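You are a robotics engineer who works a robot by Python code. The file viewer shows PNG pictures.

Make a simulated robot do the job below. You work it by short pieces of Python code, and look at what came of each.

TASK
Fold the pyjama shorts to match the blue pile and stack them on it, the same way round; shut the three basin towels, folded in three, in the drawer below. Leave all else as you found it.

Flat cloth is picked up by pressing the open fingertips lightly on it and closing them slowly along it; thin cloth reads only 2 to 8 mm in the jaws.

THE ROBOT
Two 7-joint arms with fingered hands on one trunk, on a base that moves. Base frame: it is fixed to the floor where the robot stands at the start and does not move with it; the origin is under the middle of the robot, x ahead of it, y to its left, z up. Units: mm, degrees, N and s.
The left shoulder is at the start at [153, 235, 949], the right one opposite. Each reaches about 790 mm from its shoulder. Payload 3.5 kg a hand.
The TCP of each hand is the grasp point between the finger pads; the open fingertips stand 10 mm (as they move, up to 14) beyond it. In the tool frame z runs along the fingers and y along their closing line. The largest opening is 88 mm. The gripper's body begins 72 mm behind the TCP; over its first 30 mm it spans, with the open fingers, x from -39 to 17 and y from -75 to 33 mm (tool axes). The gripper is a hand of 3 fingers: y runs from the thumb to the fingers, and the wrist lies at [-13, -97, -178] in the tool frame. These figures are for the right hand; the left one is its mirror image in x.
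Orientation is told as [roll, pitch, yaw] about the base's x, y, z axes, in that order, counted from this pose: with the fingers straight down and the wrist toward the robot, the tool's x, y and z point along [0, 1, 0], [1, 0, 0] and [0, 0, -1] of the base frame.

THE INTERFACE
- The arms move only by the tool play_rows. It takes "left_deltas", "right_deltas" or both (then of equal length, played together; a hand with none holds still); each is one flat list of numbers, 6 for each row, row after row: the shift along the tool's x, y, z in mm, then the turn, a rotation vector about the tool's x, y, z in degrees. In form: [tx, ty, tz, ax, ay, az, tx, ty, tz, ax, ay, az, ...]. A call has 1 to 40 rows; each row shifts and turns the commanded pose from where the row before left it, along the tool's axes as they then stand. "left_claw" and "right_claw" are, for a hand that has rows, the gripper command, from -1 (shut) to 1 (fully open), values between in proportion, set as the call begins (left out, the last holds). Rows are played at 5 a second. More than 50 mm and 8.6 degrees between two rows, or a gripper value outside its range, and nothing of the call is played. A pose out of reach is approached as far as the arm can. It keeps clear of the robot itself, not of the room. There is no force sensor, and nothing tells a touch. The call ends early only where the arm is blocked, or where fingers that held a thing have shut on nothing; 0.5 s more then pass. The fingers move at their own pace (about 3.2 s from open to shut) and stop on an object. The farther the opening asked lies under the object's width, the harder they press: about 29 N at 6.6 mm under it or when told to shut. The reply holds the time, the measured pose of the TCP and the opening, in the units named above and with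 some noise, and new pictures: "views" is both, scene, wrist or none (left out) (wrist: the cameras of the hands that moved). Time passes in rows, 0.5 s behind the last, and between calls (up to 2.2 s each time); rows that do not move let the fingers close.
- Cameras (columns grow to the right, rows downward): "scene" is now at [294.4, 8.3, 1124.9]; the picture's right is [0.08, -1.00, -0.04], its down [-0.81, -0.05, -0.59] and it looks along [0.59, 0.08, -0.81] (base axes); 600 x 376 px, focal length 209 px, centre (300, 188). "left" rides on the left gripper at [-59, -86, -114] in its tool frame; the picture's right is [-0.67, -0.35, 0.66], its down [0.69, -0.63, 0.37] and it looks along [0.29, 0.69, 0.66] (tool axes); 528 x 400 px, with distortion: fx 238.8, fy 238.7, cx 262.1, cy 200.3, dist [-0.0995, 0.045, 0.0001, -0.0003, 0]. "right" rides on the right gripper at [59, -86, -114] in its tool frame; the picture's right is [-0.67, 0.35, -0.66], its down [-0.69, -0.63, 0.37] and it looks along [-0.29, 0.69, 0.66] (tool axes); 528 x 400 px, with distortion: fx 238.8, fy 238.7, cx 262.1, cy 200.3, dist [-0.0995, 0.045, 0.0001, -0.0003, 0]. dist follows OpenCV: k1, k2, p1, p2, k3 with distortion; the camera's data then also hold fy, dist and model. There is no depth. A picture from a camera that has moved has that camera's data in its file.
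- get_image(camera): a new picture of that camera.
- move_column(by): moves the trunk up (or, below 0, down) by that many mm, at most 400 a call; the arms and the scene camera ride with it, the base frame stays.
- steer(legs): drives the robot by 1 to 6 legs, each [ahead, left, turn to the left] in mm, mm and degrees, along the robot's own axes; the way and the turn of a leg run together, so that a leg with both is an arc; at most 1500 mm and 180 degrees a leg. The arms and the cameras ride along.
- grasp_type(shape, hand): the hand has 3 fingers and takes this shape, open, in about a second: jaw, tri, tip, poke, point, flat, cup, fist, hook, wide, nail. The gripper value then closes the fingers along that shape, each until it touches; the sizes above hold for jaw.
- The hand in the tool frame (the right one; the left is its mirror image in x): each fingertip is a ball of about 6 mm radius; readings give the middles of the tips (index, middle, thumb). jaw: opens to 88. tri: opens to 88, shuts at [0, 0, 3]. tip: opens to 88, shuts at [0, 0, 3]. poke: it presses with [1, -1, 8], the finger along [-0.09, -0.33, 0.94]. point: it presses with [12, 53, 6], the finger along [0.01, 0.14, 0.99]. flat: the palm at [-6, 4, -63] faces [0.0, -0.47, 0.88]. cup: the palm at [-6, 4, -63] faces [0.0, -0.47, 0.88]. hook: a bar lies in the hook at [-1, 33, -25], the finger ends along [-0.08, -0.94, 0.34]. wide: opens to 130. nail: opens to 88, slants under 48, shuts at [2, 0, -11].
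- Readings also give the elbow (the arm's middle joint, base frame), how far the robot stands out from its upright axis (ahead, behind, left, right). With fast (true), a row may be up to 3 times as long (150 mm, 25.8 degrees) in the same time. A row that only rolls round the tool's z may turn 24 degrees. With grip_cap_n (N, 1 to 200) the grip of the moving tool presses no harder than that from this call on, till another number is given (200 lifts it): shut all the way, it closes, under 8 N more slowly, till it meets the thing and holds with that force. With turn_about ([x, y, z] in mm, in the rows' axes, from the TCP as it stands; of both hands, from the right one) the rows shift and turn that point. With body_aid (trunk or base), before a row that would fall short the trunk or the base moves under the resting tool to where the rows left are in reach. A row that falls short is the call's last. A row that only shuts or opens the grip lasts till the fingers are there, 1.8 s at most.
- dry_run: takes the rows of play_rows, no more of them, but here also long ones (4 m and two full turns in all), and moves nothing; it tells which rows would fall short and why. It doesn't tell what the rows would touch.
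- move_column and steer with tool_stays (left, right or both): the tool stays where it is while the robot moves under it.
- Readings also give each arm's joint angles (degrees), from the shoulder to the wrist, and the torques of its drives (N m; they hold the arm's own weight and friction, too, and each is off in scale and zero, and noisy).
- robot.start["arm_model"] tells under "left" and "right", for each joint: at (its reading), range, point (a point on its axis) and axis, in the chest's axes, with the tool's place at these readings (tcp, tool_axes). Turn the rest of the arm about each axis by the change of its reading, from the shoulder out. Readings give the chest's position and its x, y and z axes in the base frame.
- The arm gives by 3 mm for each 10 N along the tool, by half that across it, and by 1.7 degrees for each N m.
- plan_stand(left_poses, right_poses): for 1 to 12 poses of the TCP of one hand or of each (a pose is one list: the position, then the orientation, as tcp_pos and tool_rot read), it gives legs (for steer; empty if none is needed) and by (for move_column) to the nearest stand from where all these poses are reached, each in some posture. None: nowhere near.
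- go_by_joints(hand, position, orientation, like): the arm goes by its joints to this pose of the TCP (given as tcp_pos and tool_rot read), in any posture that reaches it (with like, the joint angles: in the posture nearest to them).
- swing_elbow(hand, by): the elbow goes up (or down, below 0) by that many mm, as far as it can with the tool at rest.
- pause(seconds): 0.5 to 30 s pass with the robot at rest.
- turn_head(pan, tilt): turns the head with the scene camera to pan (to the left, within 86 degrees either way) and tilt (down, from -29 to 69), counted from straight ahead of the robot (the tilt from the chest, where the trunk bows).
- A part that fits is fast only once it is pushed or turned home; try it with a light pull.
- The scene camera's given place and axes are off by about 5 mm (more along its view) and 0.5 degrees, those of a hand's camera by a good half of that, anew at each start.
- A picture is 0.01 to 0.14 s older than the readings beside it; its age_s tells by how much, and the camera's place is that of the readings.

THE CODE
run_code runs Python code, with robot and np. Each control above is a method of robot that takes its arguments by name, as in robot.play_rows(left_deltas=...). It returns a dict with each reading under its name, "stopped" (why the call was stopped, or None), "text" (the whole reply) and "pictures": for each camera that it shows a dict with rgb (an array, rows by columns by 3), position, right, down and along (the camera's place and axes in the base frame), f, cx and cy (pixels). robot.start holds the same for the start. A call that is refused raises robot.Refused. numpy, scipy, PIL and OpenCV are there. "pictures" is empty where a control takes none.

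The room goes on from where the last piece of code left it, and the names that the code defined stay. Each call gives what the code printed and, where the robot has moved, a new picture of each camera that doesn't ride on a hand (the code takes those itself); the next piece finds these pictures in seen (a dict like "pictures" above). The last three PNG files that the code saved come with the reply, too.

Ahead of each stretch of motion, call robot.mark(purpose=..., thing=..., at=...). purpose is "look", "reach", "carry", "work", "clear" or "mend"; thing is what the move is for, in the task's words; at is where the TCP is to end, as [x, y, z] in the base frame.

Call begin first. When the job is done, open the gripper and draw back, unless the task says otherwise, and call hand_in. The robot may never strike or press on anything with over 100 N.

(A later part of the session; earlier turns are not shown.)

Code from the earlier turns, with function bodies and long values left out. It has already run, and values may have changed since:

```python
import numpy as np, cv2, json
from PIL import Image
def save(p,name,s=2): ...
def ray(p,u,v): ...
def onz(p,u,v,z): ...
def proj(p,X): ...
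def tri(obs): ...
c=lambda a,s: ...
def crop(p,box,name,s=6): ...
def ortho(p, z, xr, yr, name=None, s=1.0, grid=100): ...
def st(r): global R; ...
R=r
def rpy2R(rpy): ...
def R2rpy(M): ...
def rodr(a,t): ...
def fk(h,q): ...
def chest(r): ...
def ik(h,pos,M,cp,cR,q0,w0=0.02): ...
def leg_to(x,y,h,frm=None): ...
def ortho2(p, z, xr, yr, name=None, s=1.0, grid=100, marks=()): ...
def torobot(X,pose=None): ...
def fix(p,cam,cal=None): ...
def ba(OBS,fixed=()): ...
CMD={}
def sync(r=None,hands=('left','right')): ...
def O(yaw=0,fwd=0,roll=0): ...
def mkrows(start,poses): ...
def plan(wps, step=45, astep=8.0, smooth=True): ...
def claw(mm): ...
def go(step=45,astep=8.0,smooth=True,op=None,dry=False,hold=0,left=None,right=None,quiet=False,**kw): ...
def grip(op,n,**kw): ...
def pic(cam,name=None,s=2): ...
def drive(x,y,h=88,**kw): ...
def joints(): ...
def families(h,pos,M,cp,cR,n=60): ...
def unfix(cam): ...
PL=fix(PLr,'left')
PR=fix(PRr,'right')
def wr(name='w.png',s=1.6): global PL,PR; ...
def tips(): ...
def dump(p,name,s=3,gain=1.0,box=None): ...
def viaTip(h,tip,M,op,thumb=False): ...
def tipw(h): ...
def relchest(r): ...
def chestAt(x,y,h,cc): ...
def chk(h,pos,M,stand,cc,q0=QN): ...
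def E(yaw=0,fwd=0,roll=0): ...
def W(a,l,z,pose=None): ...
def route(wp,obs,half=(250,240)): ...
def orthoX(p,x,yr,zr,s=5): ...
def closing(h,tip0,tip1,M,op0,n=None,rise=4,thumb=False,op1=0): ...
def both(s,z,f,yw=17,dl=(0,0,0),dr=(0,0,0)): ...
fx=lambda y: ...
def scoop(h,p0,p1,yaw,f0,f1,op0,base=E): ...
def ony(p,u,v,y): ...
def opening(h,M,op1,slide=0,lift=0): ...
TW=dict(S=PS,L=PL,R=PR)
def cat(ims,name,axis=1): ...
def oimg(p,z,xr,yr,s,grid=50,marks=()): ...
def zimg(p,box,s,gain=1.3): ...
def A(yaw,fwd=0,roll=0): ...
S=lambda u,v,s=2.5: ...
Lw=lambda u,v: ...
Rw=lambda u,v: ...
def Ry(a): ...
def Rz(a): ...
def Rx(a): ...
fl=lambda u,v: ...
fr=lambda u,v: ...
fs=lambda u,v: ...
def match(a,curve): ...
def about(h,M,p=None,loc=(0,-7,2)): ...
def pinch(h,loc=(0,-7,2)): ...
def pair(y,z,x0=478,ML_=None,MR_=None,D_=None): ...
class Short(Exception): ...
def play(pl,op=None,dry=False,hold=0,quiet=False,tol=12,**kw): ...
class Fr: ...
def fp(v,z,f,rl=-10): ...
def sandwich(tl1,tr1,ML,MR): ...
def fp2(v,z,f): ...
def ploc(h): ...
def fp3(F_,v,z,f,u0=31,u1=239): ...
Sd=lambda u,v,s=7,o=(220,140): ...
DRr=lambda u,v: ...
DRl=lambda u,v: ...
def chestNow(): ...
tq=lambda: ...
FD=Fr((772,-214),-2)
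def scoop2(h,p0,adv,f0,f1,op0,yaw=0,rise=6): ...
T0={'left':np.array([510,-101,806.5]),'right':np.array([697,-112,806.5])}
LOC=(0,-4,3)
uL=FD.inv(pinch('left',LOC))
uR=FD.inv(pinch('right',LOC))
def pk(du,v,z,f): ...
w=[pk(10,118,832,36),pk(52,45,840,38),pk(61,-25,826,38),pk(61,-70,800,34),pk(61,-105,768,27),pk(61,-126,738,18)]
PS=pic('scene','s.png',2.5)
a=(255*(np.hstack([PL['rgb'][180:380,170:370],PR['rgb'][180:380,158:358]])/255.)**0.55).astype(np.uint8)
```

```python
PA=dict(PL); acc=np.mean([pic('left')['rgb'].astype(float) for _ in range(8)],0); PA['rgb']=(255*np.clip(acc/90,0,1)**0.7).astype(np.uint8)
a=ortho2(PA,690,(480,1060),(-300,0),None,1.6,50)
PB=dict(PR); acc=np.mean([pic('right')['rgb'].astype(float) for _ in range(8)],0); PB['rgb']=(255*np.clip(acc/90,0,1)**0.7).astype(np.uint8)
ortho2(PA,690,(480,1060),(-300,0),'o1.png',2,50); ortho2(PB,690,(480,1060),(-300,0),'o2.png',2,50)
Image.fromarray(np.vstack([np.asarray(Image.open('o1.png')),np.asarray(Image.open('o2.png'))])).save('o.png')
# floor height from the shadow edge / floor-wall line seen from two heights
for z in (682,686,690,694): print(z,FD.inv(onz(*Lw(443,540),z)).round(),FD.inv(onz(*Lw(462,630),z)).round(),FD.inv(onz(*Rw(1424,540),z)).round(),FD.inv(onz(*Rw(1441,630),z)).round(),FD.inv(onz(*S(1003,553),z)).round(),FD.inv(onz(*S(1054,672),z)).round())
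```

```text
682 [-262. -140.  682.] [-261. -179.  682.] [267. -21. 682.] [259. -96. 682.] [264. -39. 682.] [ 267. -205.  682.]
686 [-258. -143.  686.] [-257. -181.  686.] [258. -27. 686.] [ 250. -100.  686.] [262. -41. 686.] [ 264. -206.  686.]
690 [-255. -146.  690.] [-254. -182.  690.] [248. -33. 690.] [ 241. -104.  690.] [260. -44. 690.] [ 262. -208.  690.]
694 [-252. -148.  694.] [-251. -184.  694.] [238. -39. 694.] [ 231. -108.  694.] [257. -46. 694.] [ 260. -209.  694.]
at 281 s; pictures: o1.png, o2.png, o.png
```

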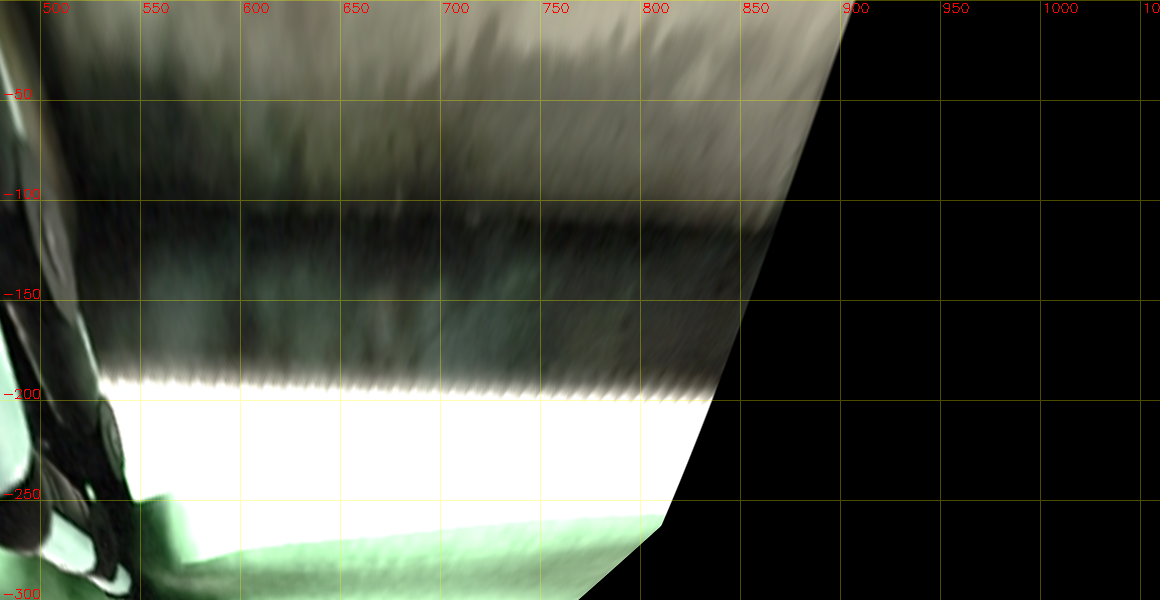

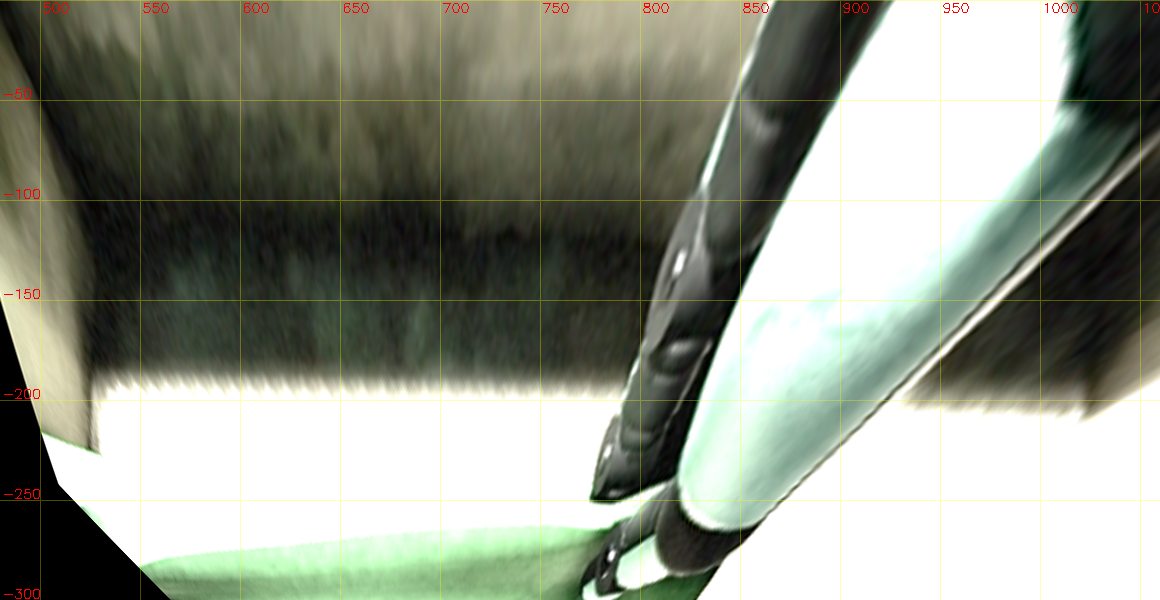

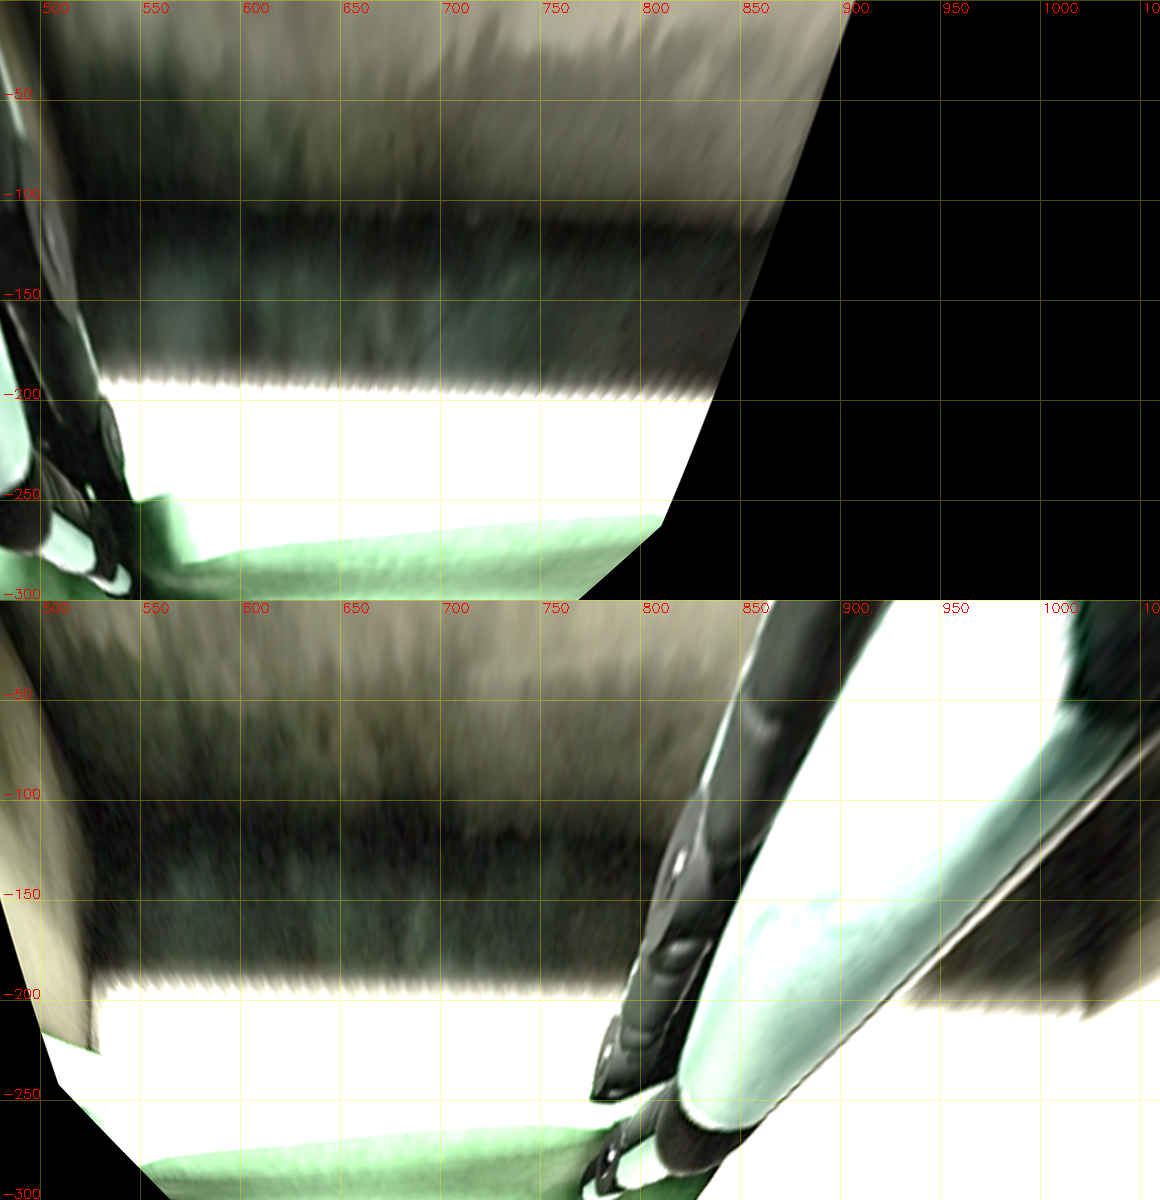

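```python
w=[pk(61,-148,721,7),pk(61,-160,707,1)]
w2=[pk(61,-135,705,9),pk(61,-95,704,19),pk(61,-54,704,25)]
robot.mark(purpose='carry',thing='green basin towel',at=[float(x) for x in w2[-1][0][0]])
go(left=[a for a,b in w+w2],right=[b for a,b in w+w2],step=12,dry=True)
r=go(left=[a for a,b in w],right=[b for a,b in w],step=12,astep=5)
PS=pic('scene'); wr('w0.png'); dump(PS,'d0.png',10,1.3,(230,195,370,275))
print([FD.inv(onz(*Lw(620,190),700)).round()])
```

```text
DRY 13 every row is in reach
left fingertips at the last pose, as now bent (base frame): [[570.0, -257.0, 706.0], [557.0, -255.0, 706.0], [566.0, -269.0, 701.0]]
right fingertips at the last pose, as now bent (base frame): [[748.0, -261.0, 707.0], [762.0, -260.0, 707.0], [752.0, -274.0, 702.0]]
t: 282.1 | stopped: None | left_tcp_pos: [562.0, -363.7, 710.6] | left_tool_rot: [0.1, -1.1, 87.9] | left_opening: 0.0 | right_tcp_pos: [749.7, -369.3, 711.2] | right_tool_rot: [0.1, -1.1, 88.1] | right_opening: 0.0 | robot x, y, heading: [627.5, -774.1, 88.1]
[array([ -99., -141.,  700.])]
at 282 s; pictures: scene, w0.png, d0.png
```

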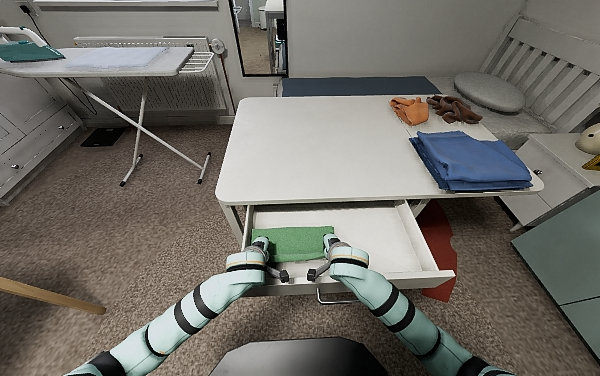

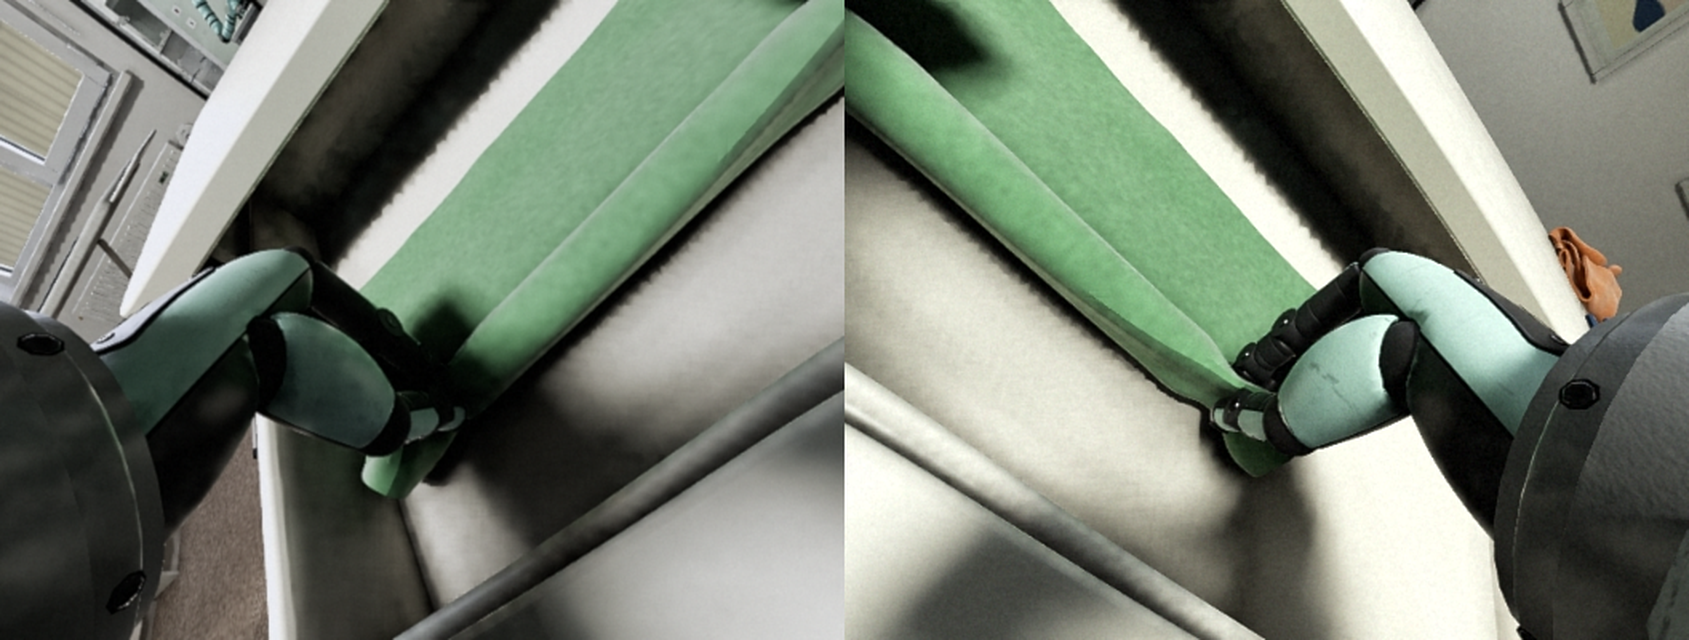

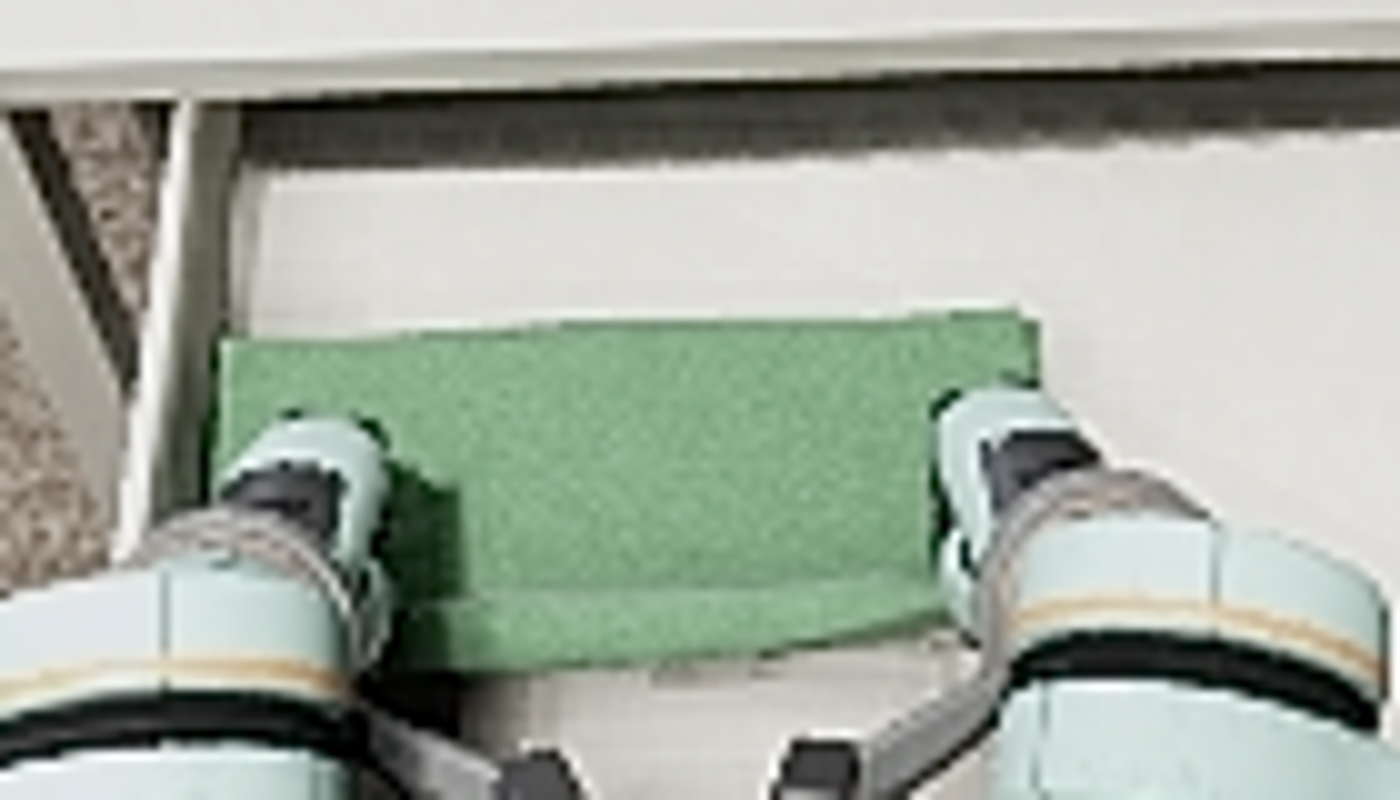

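```python
w2=[pk(62,-135,705,9),pk(63,-95,704,19),pk(64,-54,704,25)]
r=go(left=[a for a,b in w2],right=[b for a,b in w2],step=14,astep=5)
def release(h,op1,f0,f1,yaw=0,lift=2):
    tip=CMD[h][0]+CMD[h][1]@np.array([2 if h=='left' else -2,6,3.]); n=int(np.ceil(op1/5.5))+1; out=[]
    for k in range(1,n+1):
        op=min(op1,5.5*(k-0.3)); out.append(viaTip(h,tip+[0,0,lift*k/n],O(yaw,f0+(f1-f0)*min(1,k/(n-2))),op))
    return out
pl={h:release(h,40,25,11) for h in ('left','right')}
for h in pl:
    p,M=pl[h][-1]; pl[h]+=[(p+[0,0,10],M),(p+[0,-2,28],M),(p+[0,-8,52],M),(p+[0,-18,80],M)]
robot.mark(purpose='clear',thing='green basin towel',at=[float(x) for x in pl['left'][-1][0]])
r=play(pl,op={'left':40,'right':40})
PS=pic('scene'); wr('w.png'); dump(PS,'d.png',10,1.3,(230,185,370,275)); joints()
```

```text
t: 284.3 | stopped: None | left_tcp_pos: [569.0, -259.5, 708.5] | left_tool_rot: [0.0, -25.0, 88.0] | left_opening: 0.0 | right_tcp_pos: [756.0, -265.0, 709.3] | right_tool_rot: [0.3, -24.8, 87.7] | right_opening: 0.0 | robot x, y, heading: [627.5, -774.1, 88.1]
t: 287.4 | stopped: None | left_tcp_pos: [567.8, -297.4, 788.2] | left_tool_rot: [0.1, -11.2, 87.9] | left_opening: 39.1 | right_tcp_pos: [755.2, -303.0, 789.3] | right_tool_rot: [0.1, -11.2, 88.0] | right_opening: 40.7 | robot x, y, heading: [627.5, -774.1, 88.1]
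[[30.2, 23.0, -41.6, 118.2, 24.8, -104.5, 86.5], [22.8, 18.5, -32.0, 120.1, 21.3, -100.1, 73.0]] [[315.0, -565.0, 854.0], [949.0, -624.0, 835.0]] [-199.0, 256.0]
at 287 s; pictures: scene, w.png, d.png
```

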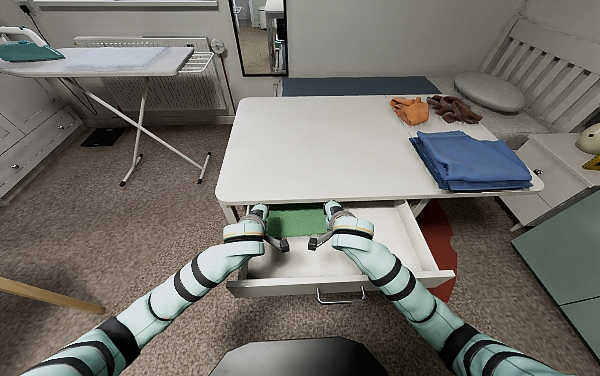

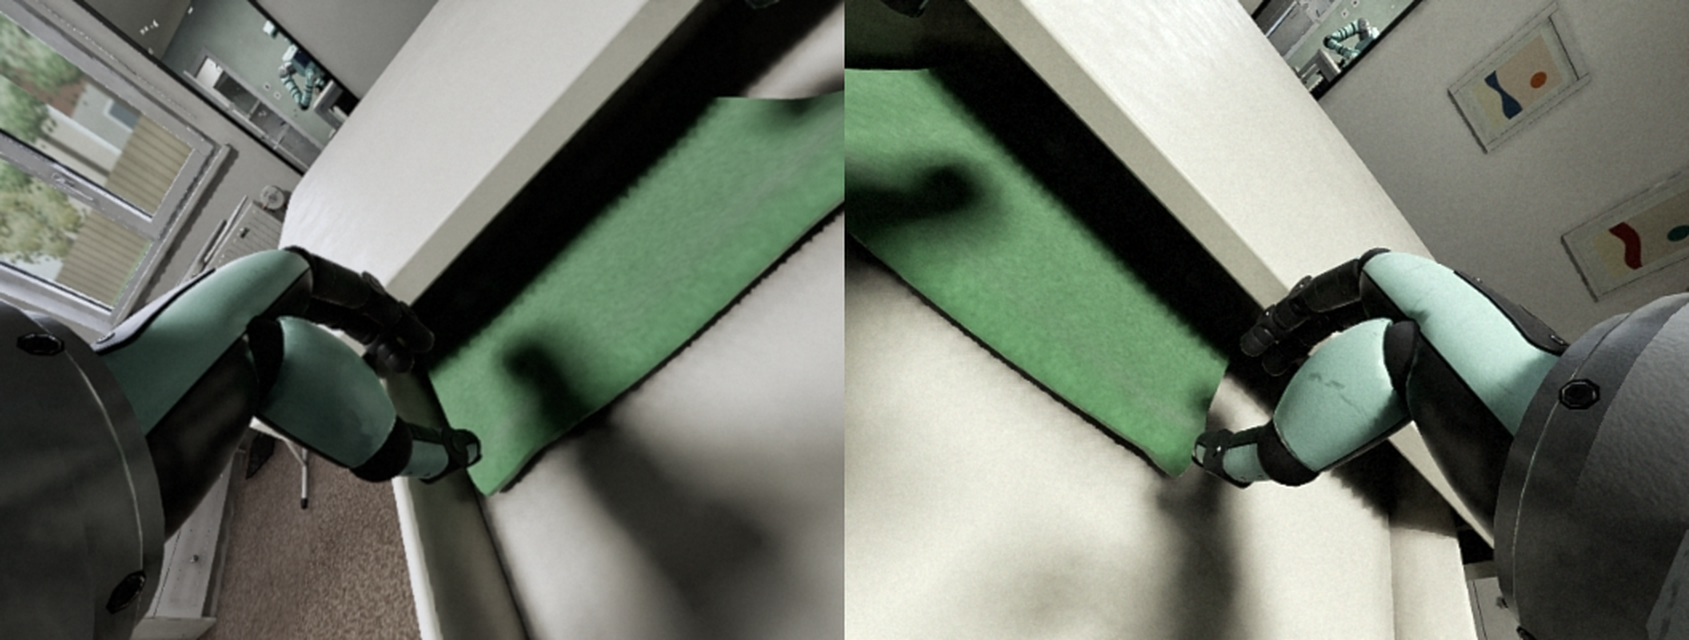

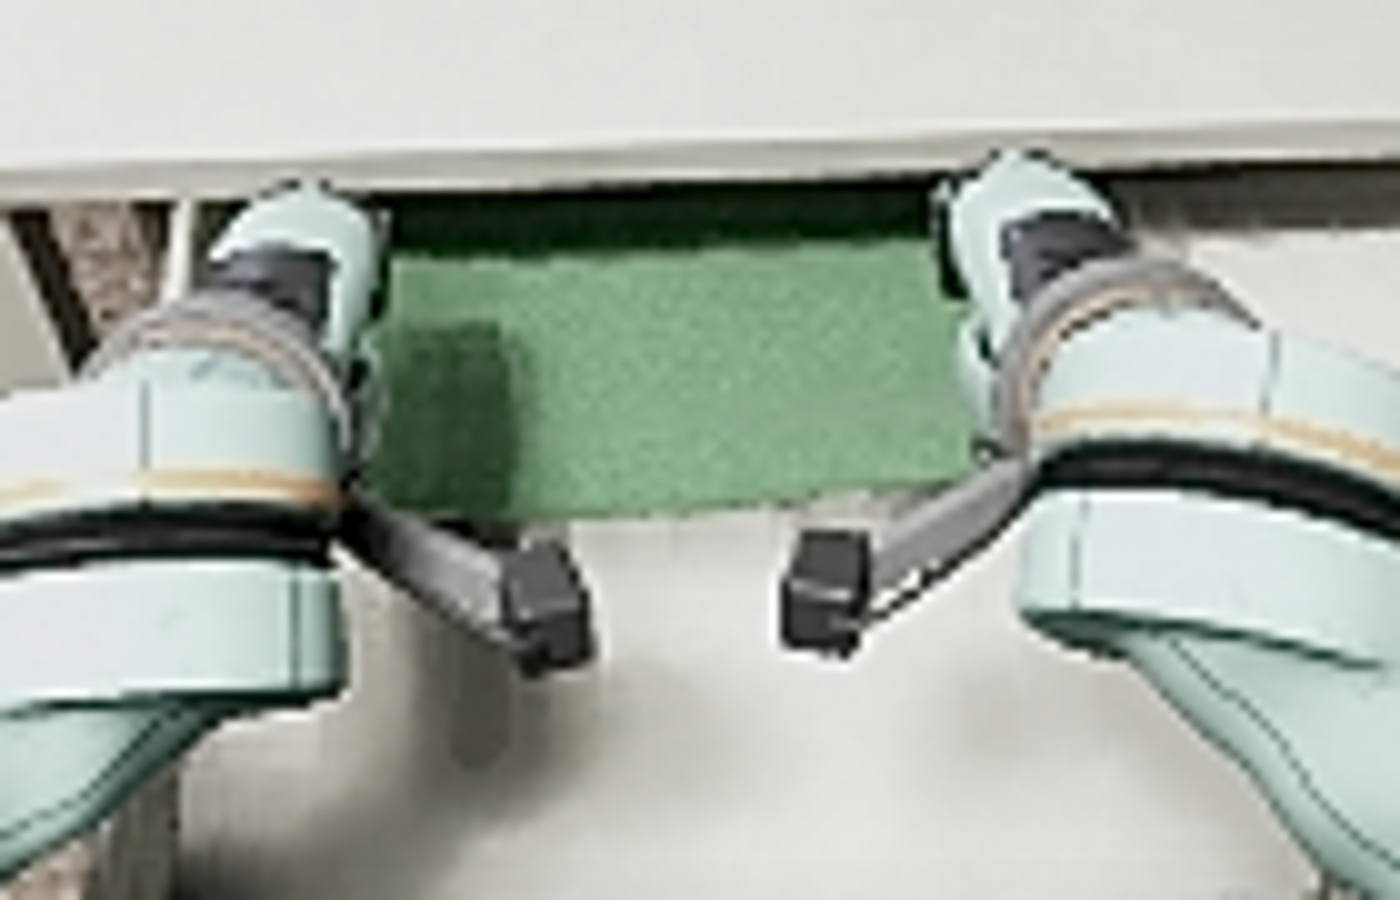

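```python
print('near fold',[FD.inv(onz(PS,230+c(u,10),185+c(v,10),695)).round() for u,v in [(560,522),(700,512),(940,486)]], FD.inv(onz(*Lw(487,495),700)).round(), FD.inv(onz(*Rw(1172,477),698)).round())
print({k:(np.round(v['position']),v['rgb'].shape) for k,v in TW.items()})
for k in TW: save(TW[k],f'tw{k}.png',2.8 if k!='S' else 2.6)
```

```text
near fold [array([-142.,  -88.,  695.]), array([-96., -87., 695.]), array([-17., -81., 695.])] [-244.  -89.  700.] [ 15. -83. 698.]
{'S': (array([1250., -589., 1404.]), (376, 600, 3)), 'L': (array([1084., -317., 1196.]), (400, 528, 3)), 'R': (array([1399., -195., 1203.]), (400, 528, 3))}
at 287 s; pictures: twS.png, twL.png, twR.png
```

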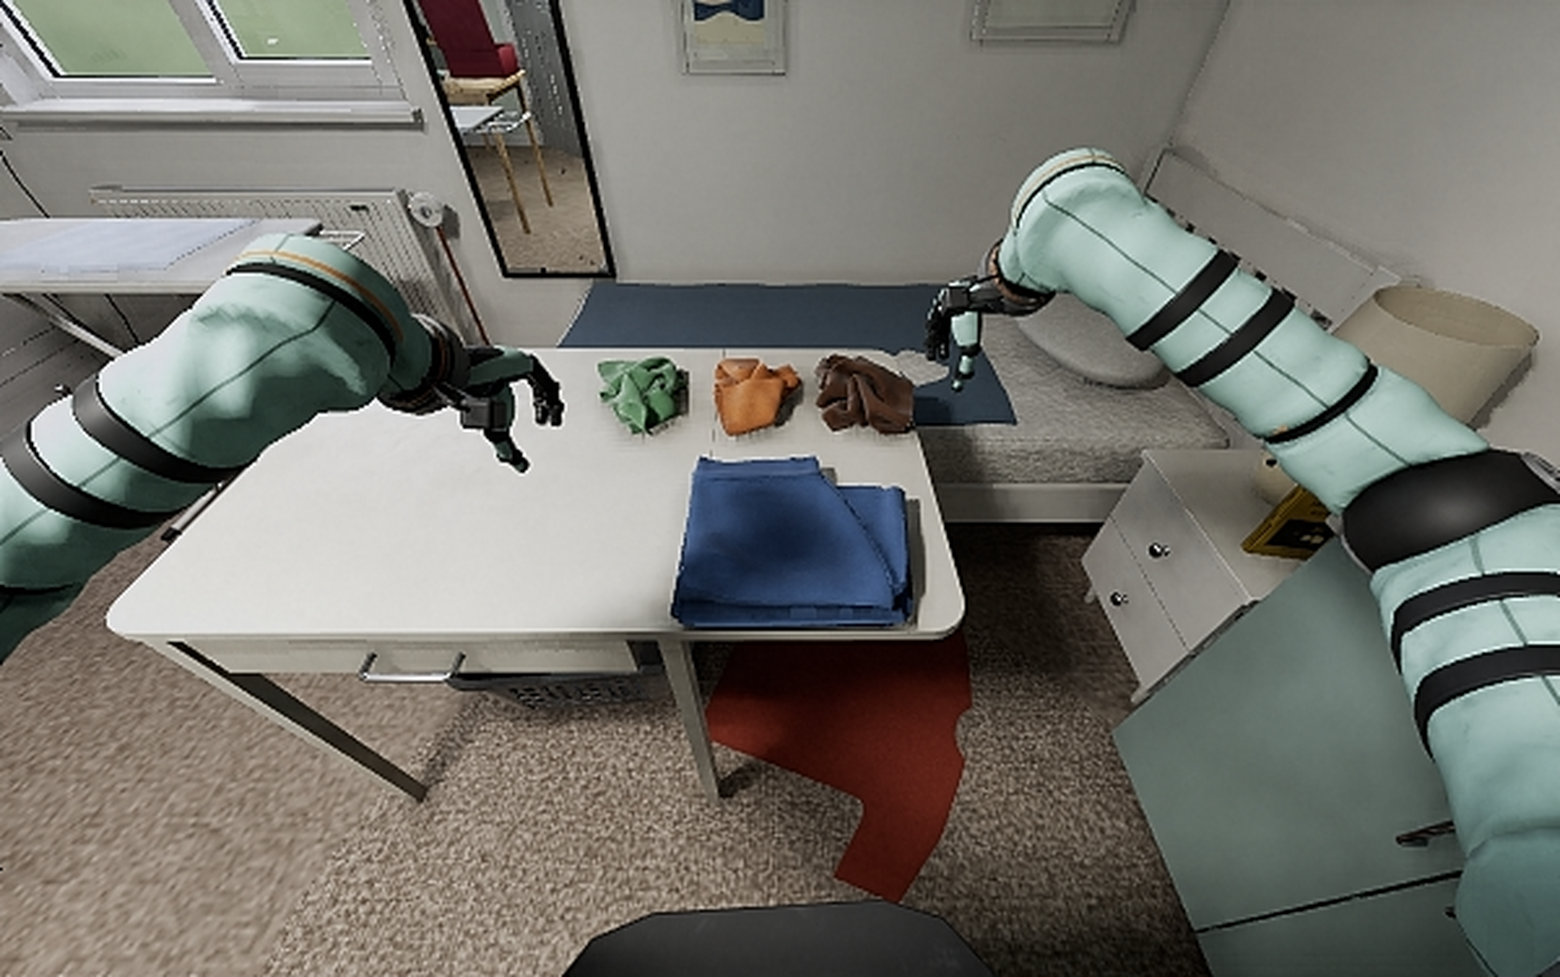

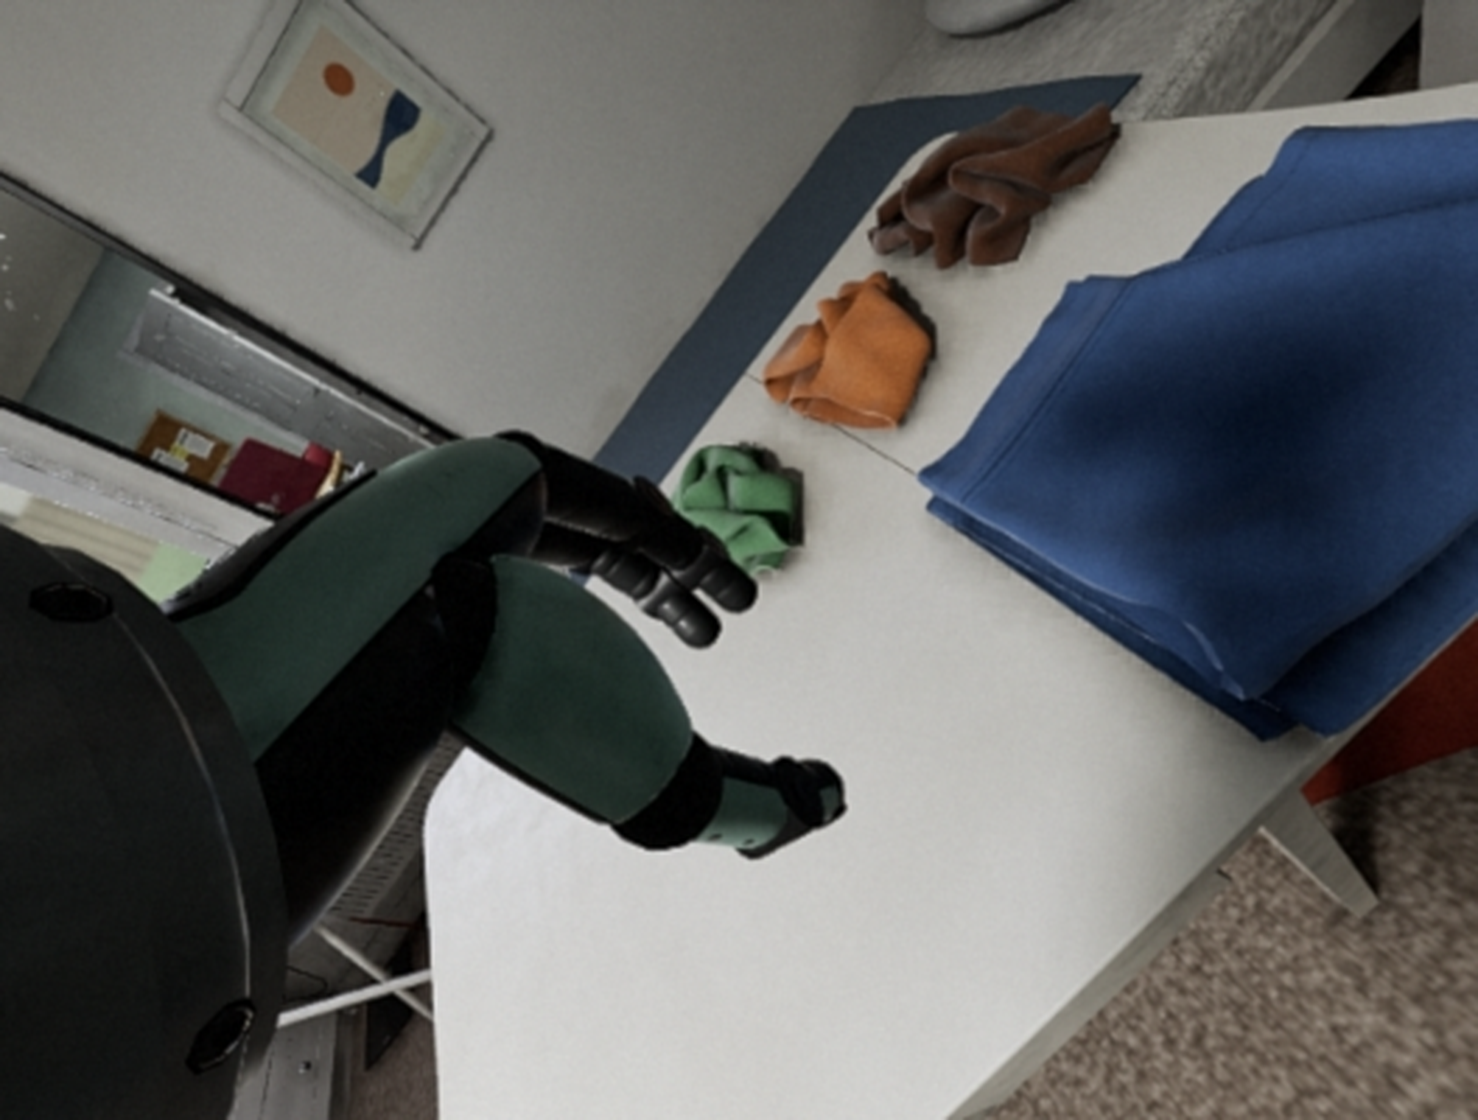

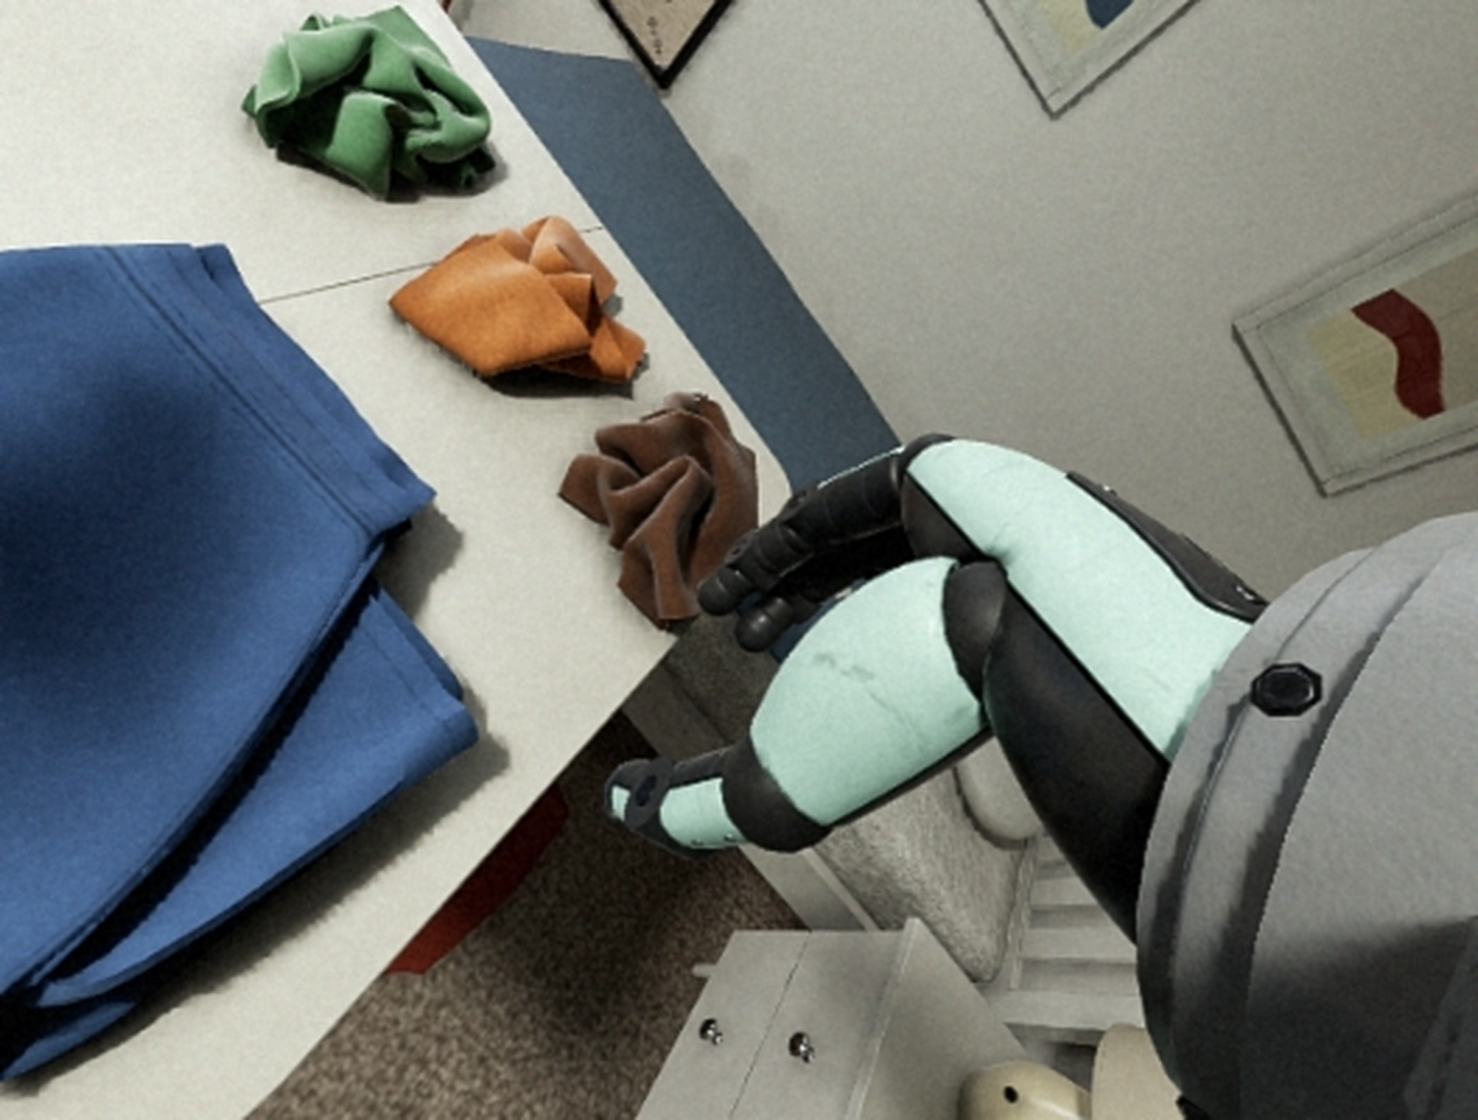

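```python
U0=165
wr1=[(FD(20,-115,835),O(0,10)),(FD(U0-30,-230,825),O(0,10)),(FD(U0,-300,795),O(0,12)),(FD(U0,-298,748),O(0,16))]
wl1=[(np.array([555,-310,850.]),O(0,10)),(np.array([520,-320,900.]),O(0,10)),(np.array([490,-320,925.]),O(0,10)),(np.array([480,-320,930.]),O(0,10))]
wr2=[(FD(U0,-230,738),O(0,33)),(FD(U0,-130,722),O(0,50)),(FD(U0,-45,714),O(0,55)),(FD(U0,-24,713),O(0,55))]
go(left=wl1+[(None,None)]*4,right=wr1+wr2,dry=True)
q=np.array(R['right_joint angles'])
for p_,M_ in wr1+wr2: q=chk('right',p_,M_,R['robot x, y, heading'],chestNow(),q)
```

```text
DRY 16 right hand would fall short: row 4, 5, 6, 7 (row 4: joint 4 at its end (1 is at the shoulder); short by 10.0 mm and 0.0 degrees; another posture of the arm reaches the last pose; with body_aid the robot looks for a place from which the rows are in reach)
left fingertips at the last pose, as now bent (base frame): [[486.0, -295.0, 932.0], [472.0, -295.0, 932.0], [479.0, -347.0, 922.0]]
right fingertips at the last pose, as now bent (base frame): [[932.0, -227.0, 733.0], [946.0, -227.0, 734.0], [936.0, -258.0, 691.0]]
right [ 788. -330.  835.] err 0 [  20.   18.  -24.  131.   32. -113.   71.] elb [ 953. -636.  833.] wr [ 796. -456.  993.]
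right [ 899. -449.  825.] err 41 [-10.  25.  -0. 142.  43. -88.  43.] elb [1001. -799.  849.] wr [ 931. -543.  960.]
right [ 926. -520.  795.] err 41 [-39.  35.   0. 142.  24. -41.  34.] elb [1025. -931.  947.] wr [ 966. -652.  908.]
right [ 926. -518.  748.] err 0 [-39.  25.  -5. 142.  14. -44.  31.] elb [ 976. -942.  925.] wr [ 934. -660.  892.]
right [ 929. -450.  738.] err 0 [-31.  17.  -4. 128.   1. -19.  24.] elb [ 945. -911.  884.] wr [ 935. -628.  834.]
right [ 932. -350.  722.] err 0 [-15.   9.  -0. 106.  -7.   6.  13.] elb [ 917. -826.  832.] wr [ 938. -548.  762.]
right [ 935. -265.  714.] err 0 [ 1.  7.  3. 89. -9. 14. 10.] elb [ 914. -742.  814.] wr [ 941. -466.  737.]
right [ 936. -244.  713.] err 0 [ 5.  8.  4. 85. -9. 14. 10.] elb [ 915. -721.  813.] wr [ 942. -445.  736.]
at 287 s; pictures: scene
```

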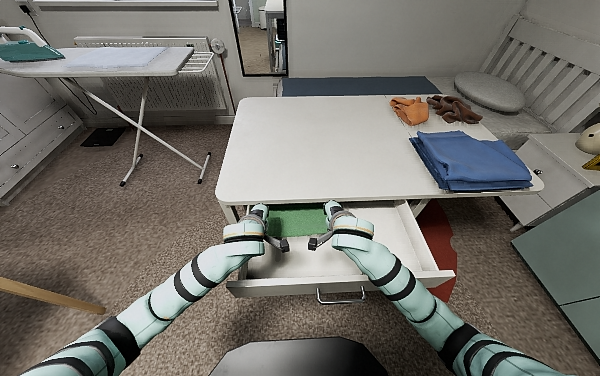

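```python
U0=110
robot.mark(purpose='reach',thing='drawer',at=[float(x) for x in FD(U0,-298,748)])
r=go(left=[(np.array([555,-305,850.]),O(0,11)),(np.array([500,-290,915.]),O(0,10))],right=[(np.array([757,-312,822.]),O(0,13)),(np.array([760,-345,830.]),O(0,16))],step=35)
drive(745,-905,88)
wr1=[(FD(U0,-296,800),O(0,18)),(FD(U0,-298,748),O(0,22))]
wr2=[(FD(U0,-230,738),O(0,35)),(FD(U0,-130,722),O(0,48)),(FD(U0,-45,714),O(0,53)),(FD(U0,-25,713),O(0,53))]
go(right=wr1+wr2,dry=True); joints()
q=np.array(R['right_joint angles'])
for p_,M_ in wr1+wr2: q=chk('right',p_,M_,R['robot x, y, heading'],chestNow(),q)
PS=pic('scene','s.png',2.5)
```

```text
t: 288.9 | stopped: None | left_tcp_pos: [500.2, -291.7, 915.4] | left_tool_rot: [-0.2, -10.0, 87.7] | left_opening: 39.1 | right_tcp_pos: [760.1, -344.9, 831.0] | right_tool_rot: [0.0, -16.2, 88.1] | right_opening: 40.7 | robot x, y, heading: [627.5, -774.1, 88.1]
t: 290.2 | stopped: None | left_tcp_pos: [624.1, -426.5, 917.5] | left_tool_rot: [0.2, -10.3, 87.7] | left_opening: 39.1 | right_tcp_pos: [883.4, -479.9, 832.3] | right_tool_rot: [0.3, -16.5, 87.9] | right_opening: 40.7 | robot x, y, heading: [753.4, -905.9, 88.2]
DRY 9 every row is in reach
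right fingertips at the last pose, as now bent (base frame): [[874.0, -222.0, 730.0], [888.0, -222.0, 731.0], [878.0, -255.0, 688.0]]
[[33.8, 18.2, -16.3, 132.1, 53.0, -133.9, 80.3], [17.8, 18.9, -33.8, 133.1, 18.2, -106.7, 74.5]] [[454.0, -674.0, 861.0], [1073.0, -784.0, 830.0]] [-199.0, 256.0]
right [ 872. -514.  800.] err 0 [  13.   22.  -42.  133.    7. -100.   79.] elb [1091. -820.  827.] wr [ 879. -661.  939.]
right [ 872. -516.  748.] err 0 [ 11.  27. -49. 125.  -7. -87.  87.] elb [1114. -831.  835.] wr [ 879. -672.  877.]
right [ 874. -448.  738.] err 0 [ 19.  28. -52. 110. -24. -74.  98.] elb [1117. -791.  842.] wr [ 880. -629.  828.]
right [ 877. -348.  722.] err 0 [ 31.  25. -55.  84. -44. -64. 119.] elb [1091. -723.  856.] wr [ 883. -545.  769.]
right [ 880. -263.  714.] err 0 [ 45.  17. -59.  55. -54. -58. 138.] elb [1042. -662.  881.] wr [ 886. -463.  744.]
right [ 881. -243.  713.] err 0 [ 48.  15. -59.  47. -56. -56. 143.] elb [1025. -647.  891.] wr [ 887. -443.  743.]
at 290 s; pictures: scene, s.png
```

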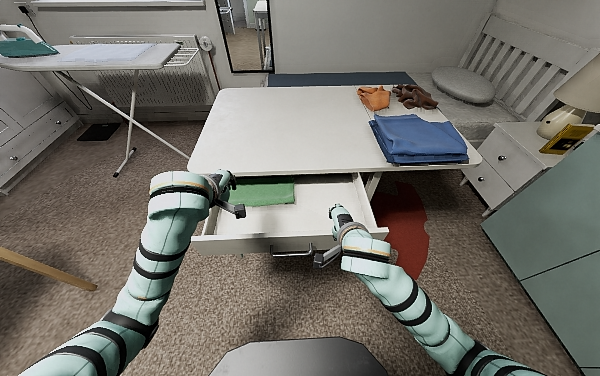

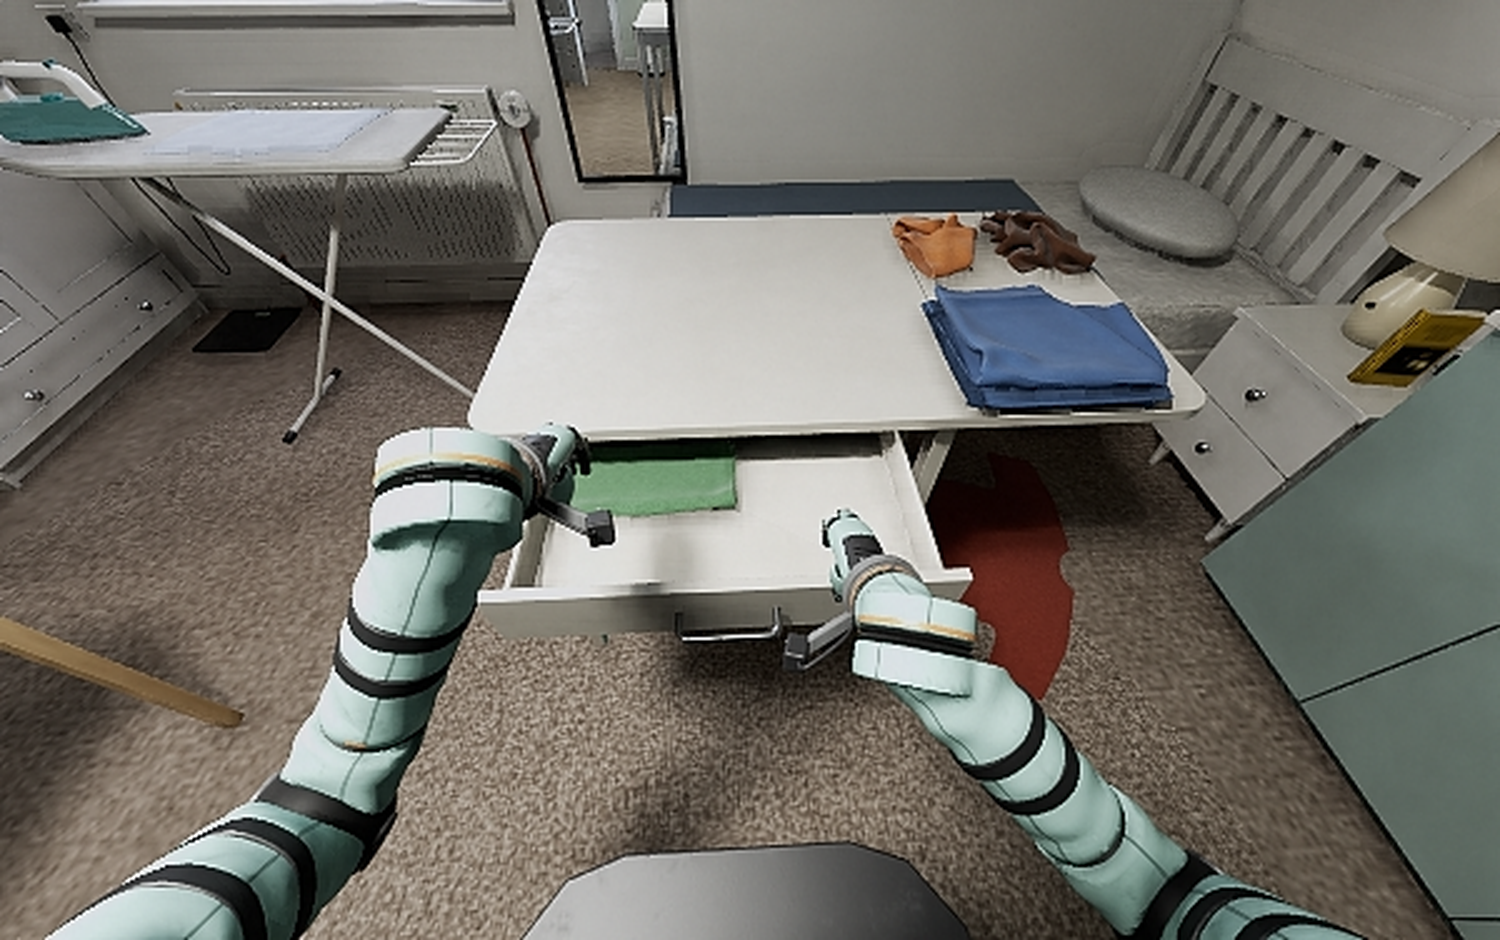

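```python
r=go(right=wr1,left=[(np.array([600,-410,945.]),O(0,10)),(np.array([560,-370,1000.]),O(0,10))],step=[30,32])
robot.mark(purpose='work',thing='drawer',at=[float(x) for x in wr2[-1][0]])
r=go(right=[(FD(U0,-283,746),O(0,25))]+wr2,step=[8,22,28,24,8]); tips(); tq(); print(FD.inv(tipw('right')[0])); joints()
PS=pic('scene','s.png',2.5); wr('w.png')
```

```text
t: 291.8 | stopped: None | left_tcp_pos: [556.2, -365.6, 997.2] | left_tool_rot: [-0.2, -9.9, 88.1] | left_opening: 39.1 | right_tcp_pos: [868.9, -513.3, 747.0] | right_tool_rot: [-0.2, -21.7, 88.2] | right_opening: 40.7 | robot x, y, heading: [753.4, -905.9, 88.2]
t: 295.3 | stopped: None | left_tcp_pos: [555.9, -366.8, 997.4] | left_tool_rot: [-0.2, -10.0, 88.2] | left_opening: 39.1 | right_tcp_pos: [877.1, -243.9, 712.6] | right_tool_rot: [-0.6, -53.3, 88.4] | right_opening: 39.8 | robot x, y, heading: [753.4, -905.9, 88.2]
tips [[-5.8, 25.6, 2.9], [9.3, 25.7, 3.4], [-0.2, -27.9, 3.3]] [[4.7, 24.8, 2.9], [-8.2, 25.4, 4.0], [-0.1, -27.7, 1.8]]
[[14.73, 3.3, 4.96, 1.91, 0.14, -0.07, 0.06]]
[101.3  -9.1 730.7]
[[47.1, 20.4, 1.6, 123.1, 72.2, -145.9, 77.4], [44.7, 14.4, -52.5, 50.7, -62.6, -53.5, 138.9]] [[453.0, -612.0, 910.0], [1023.0, -655.0, 880.0]] [-199.0, 256.0]
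at 295 s; pictures: scene, s.png, w.png
```

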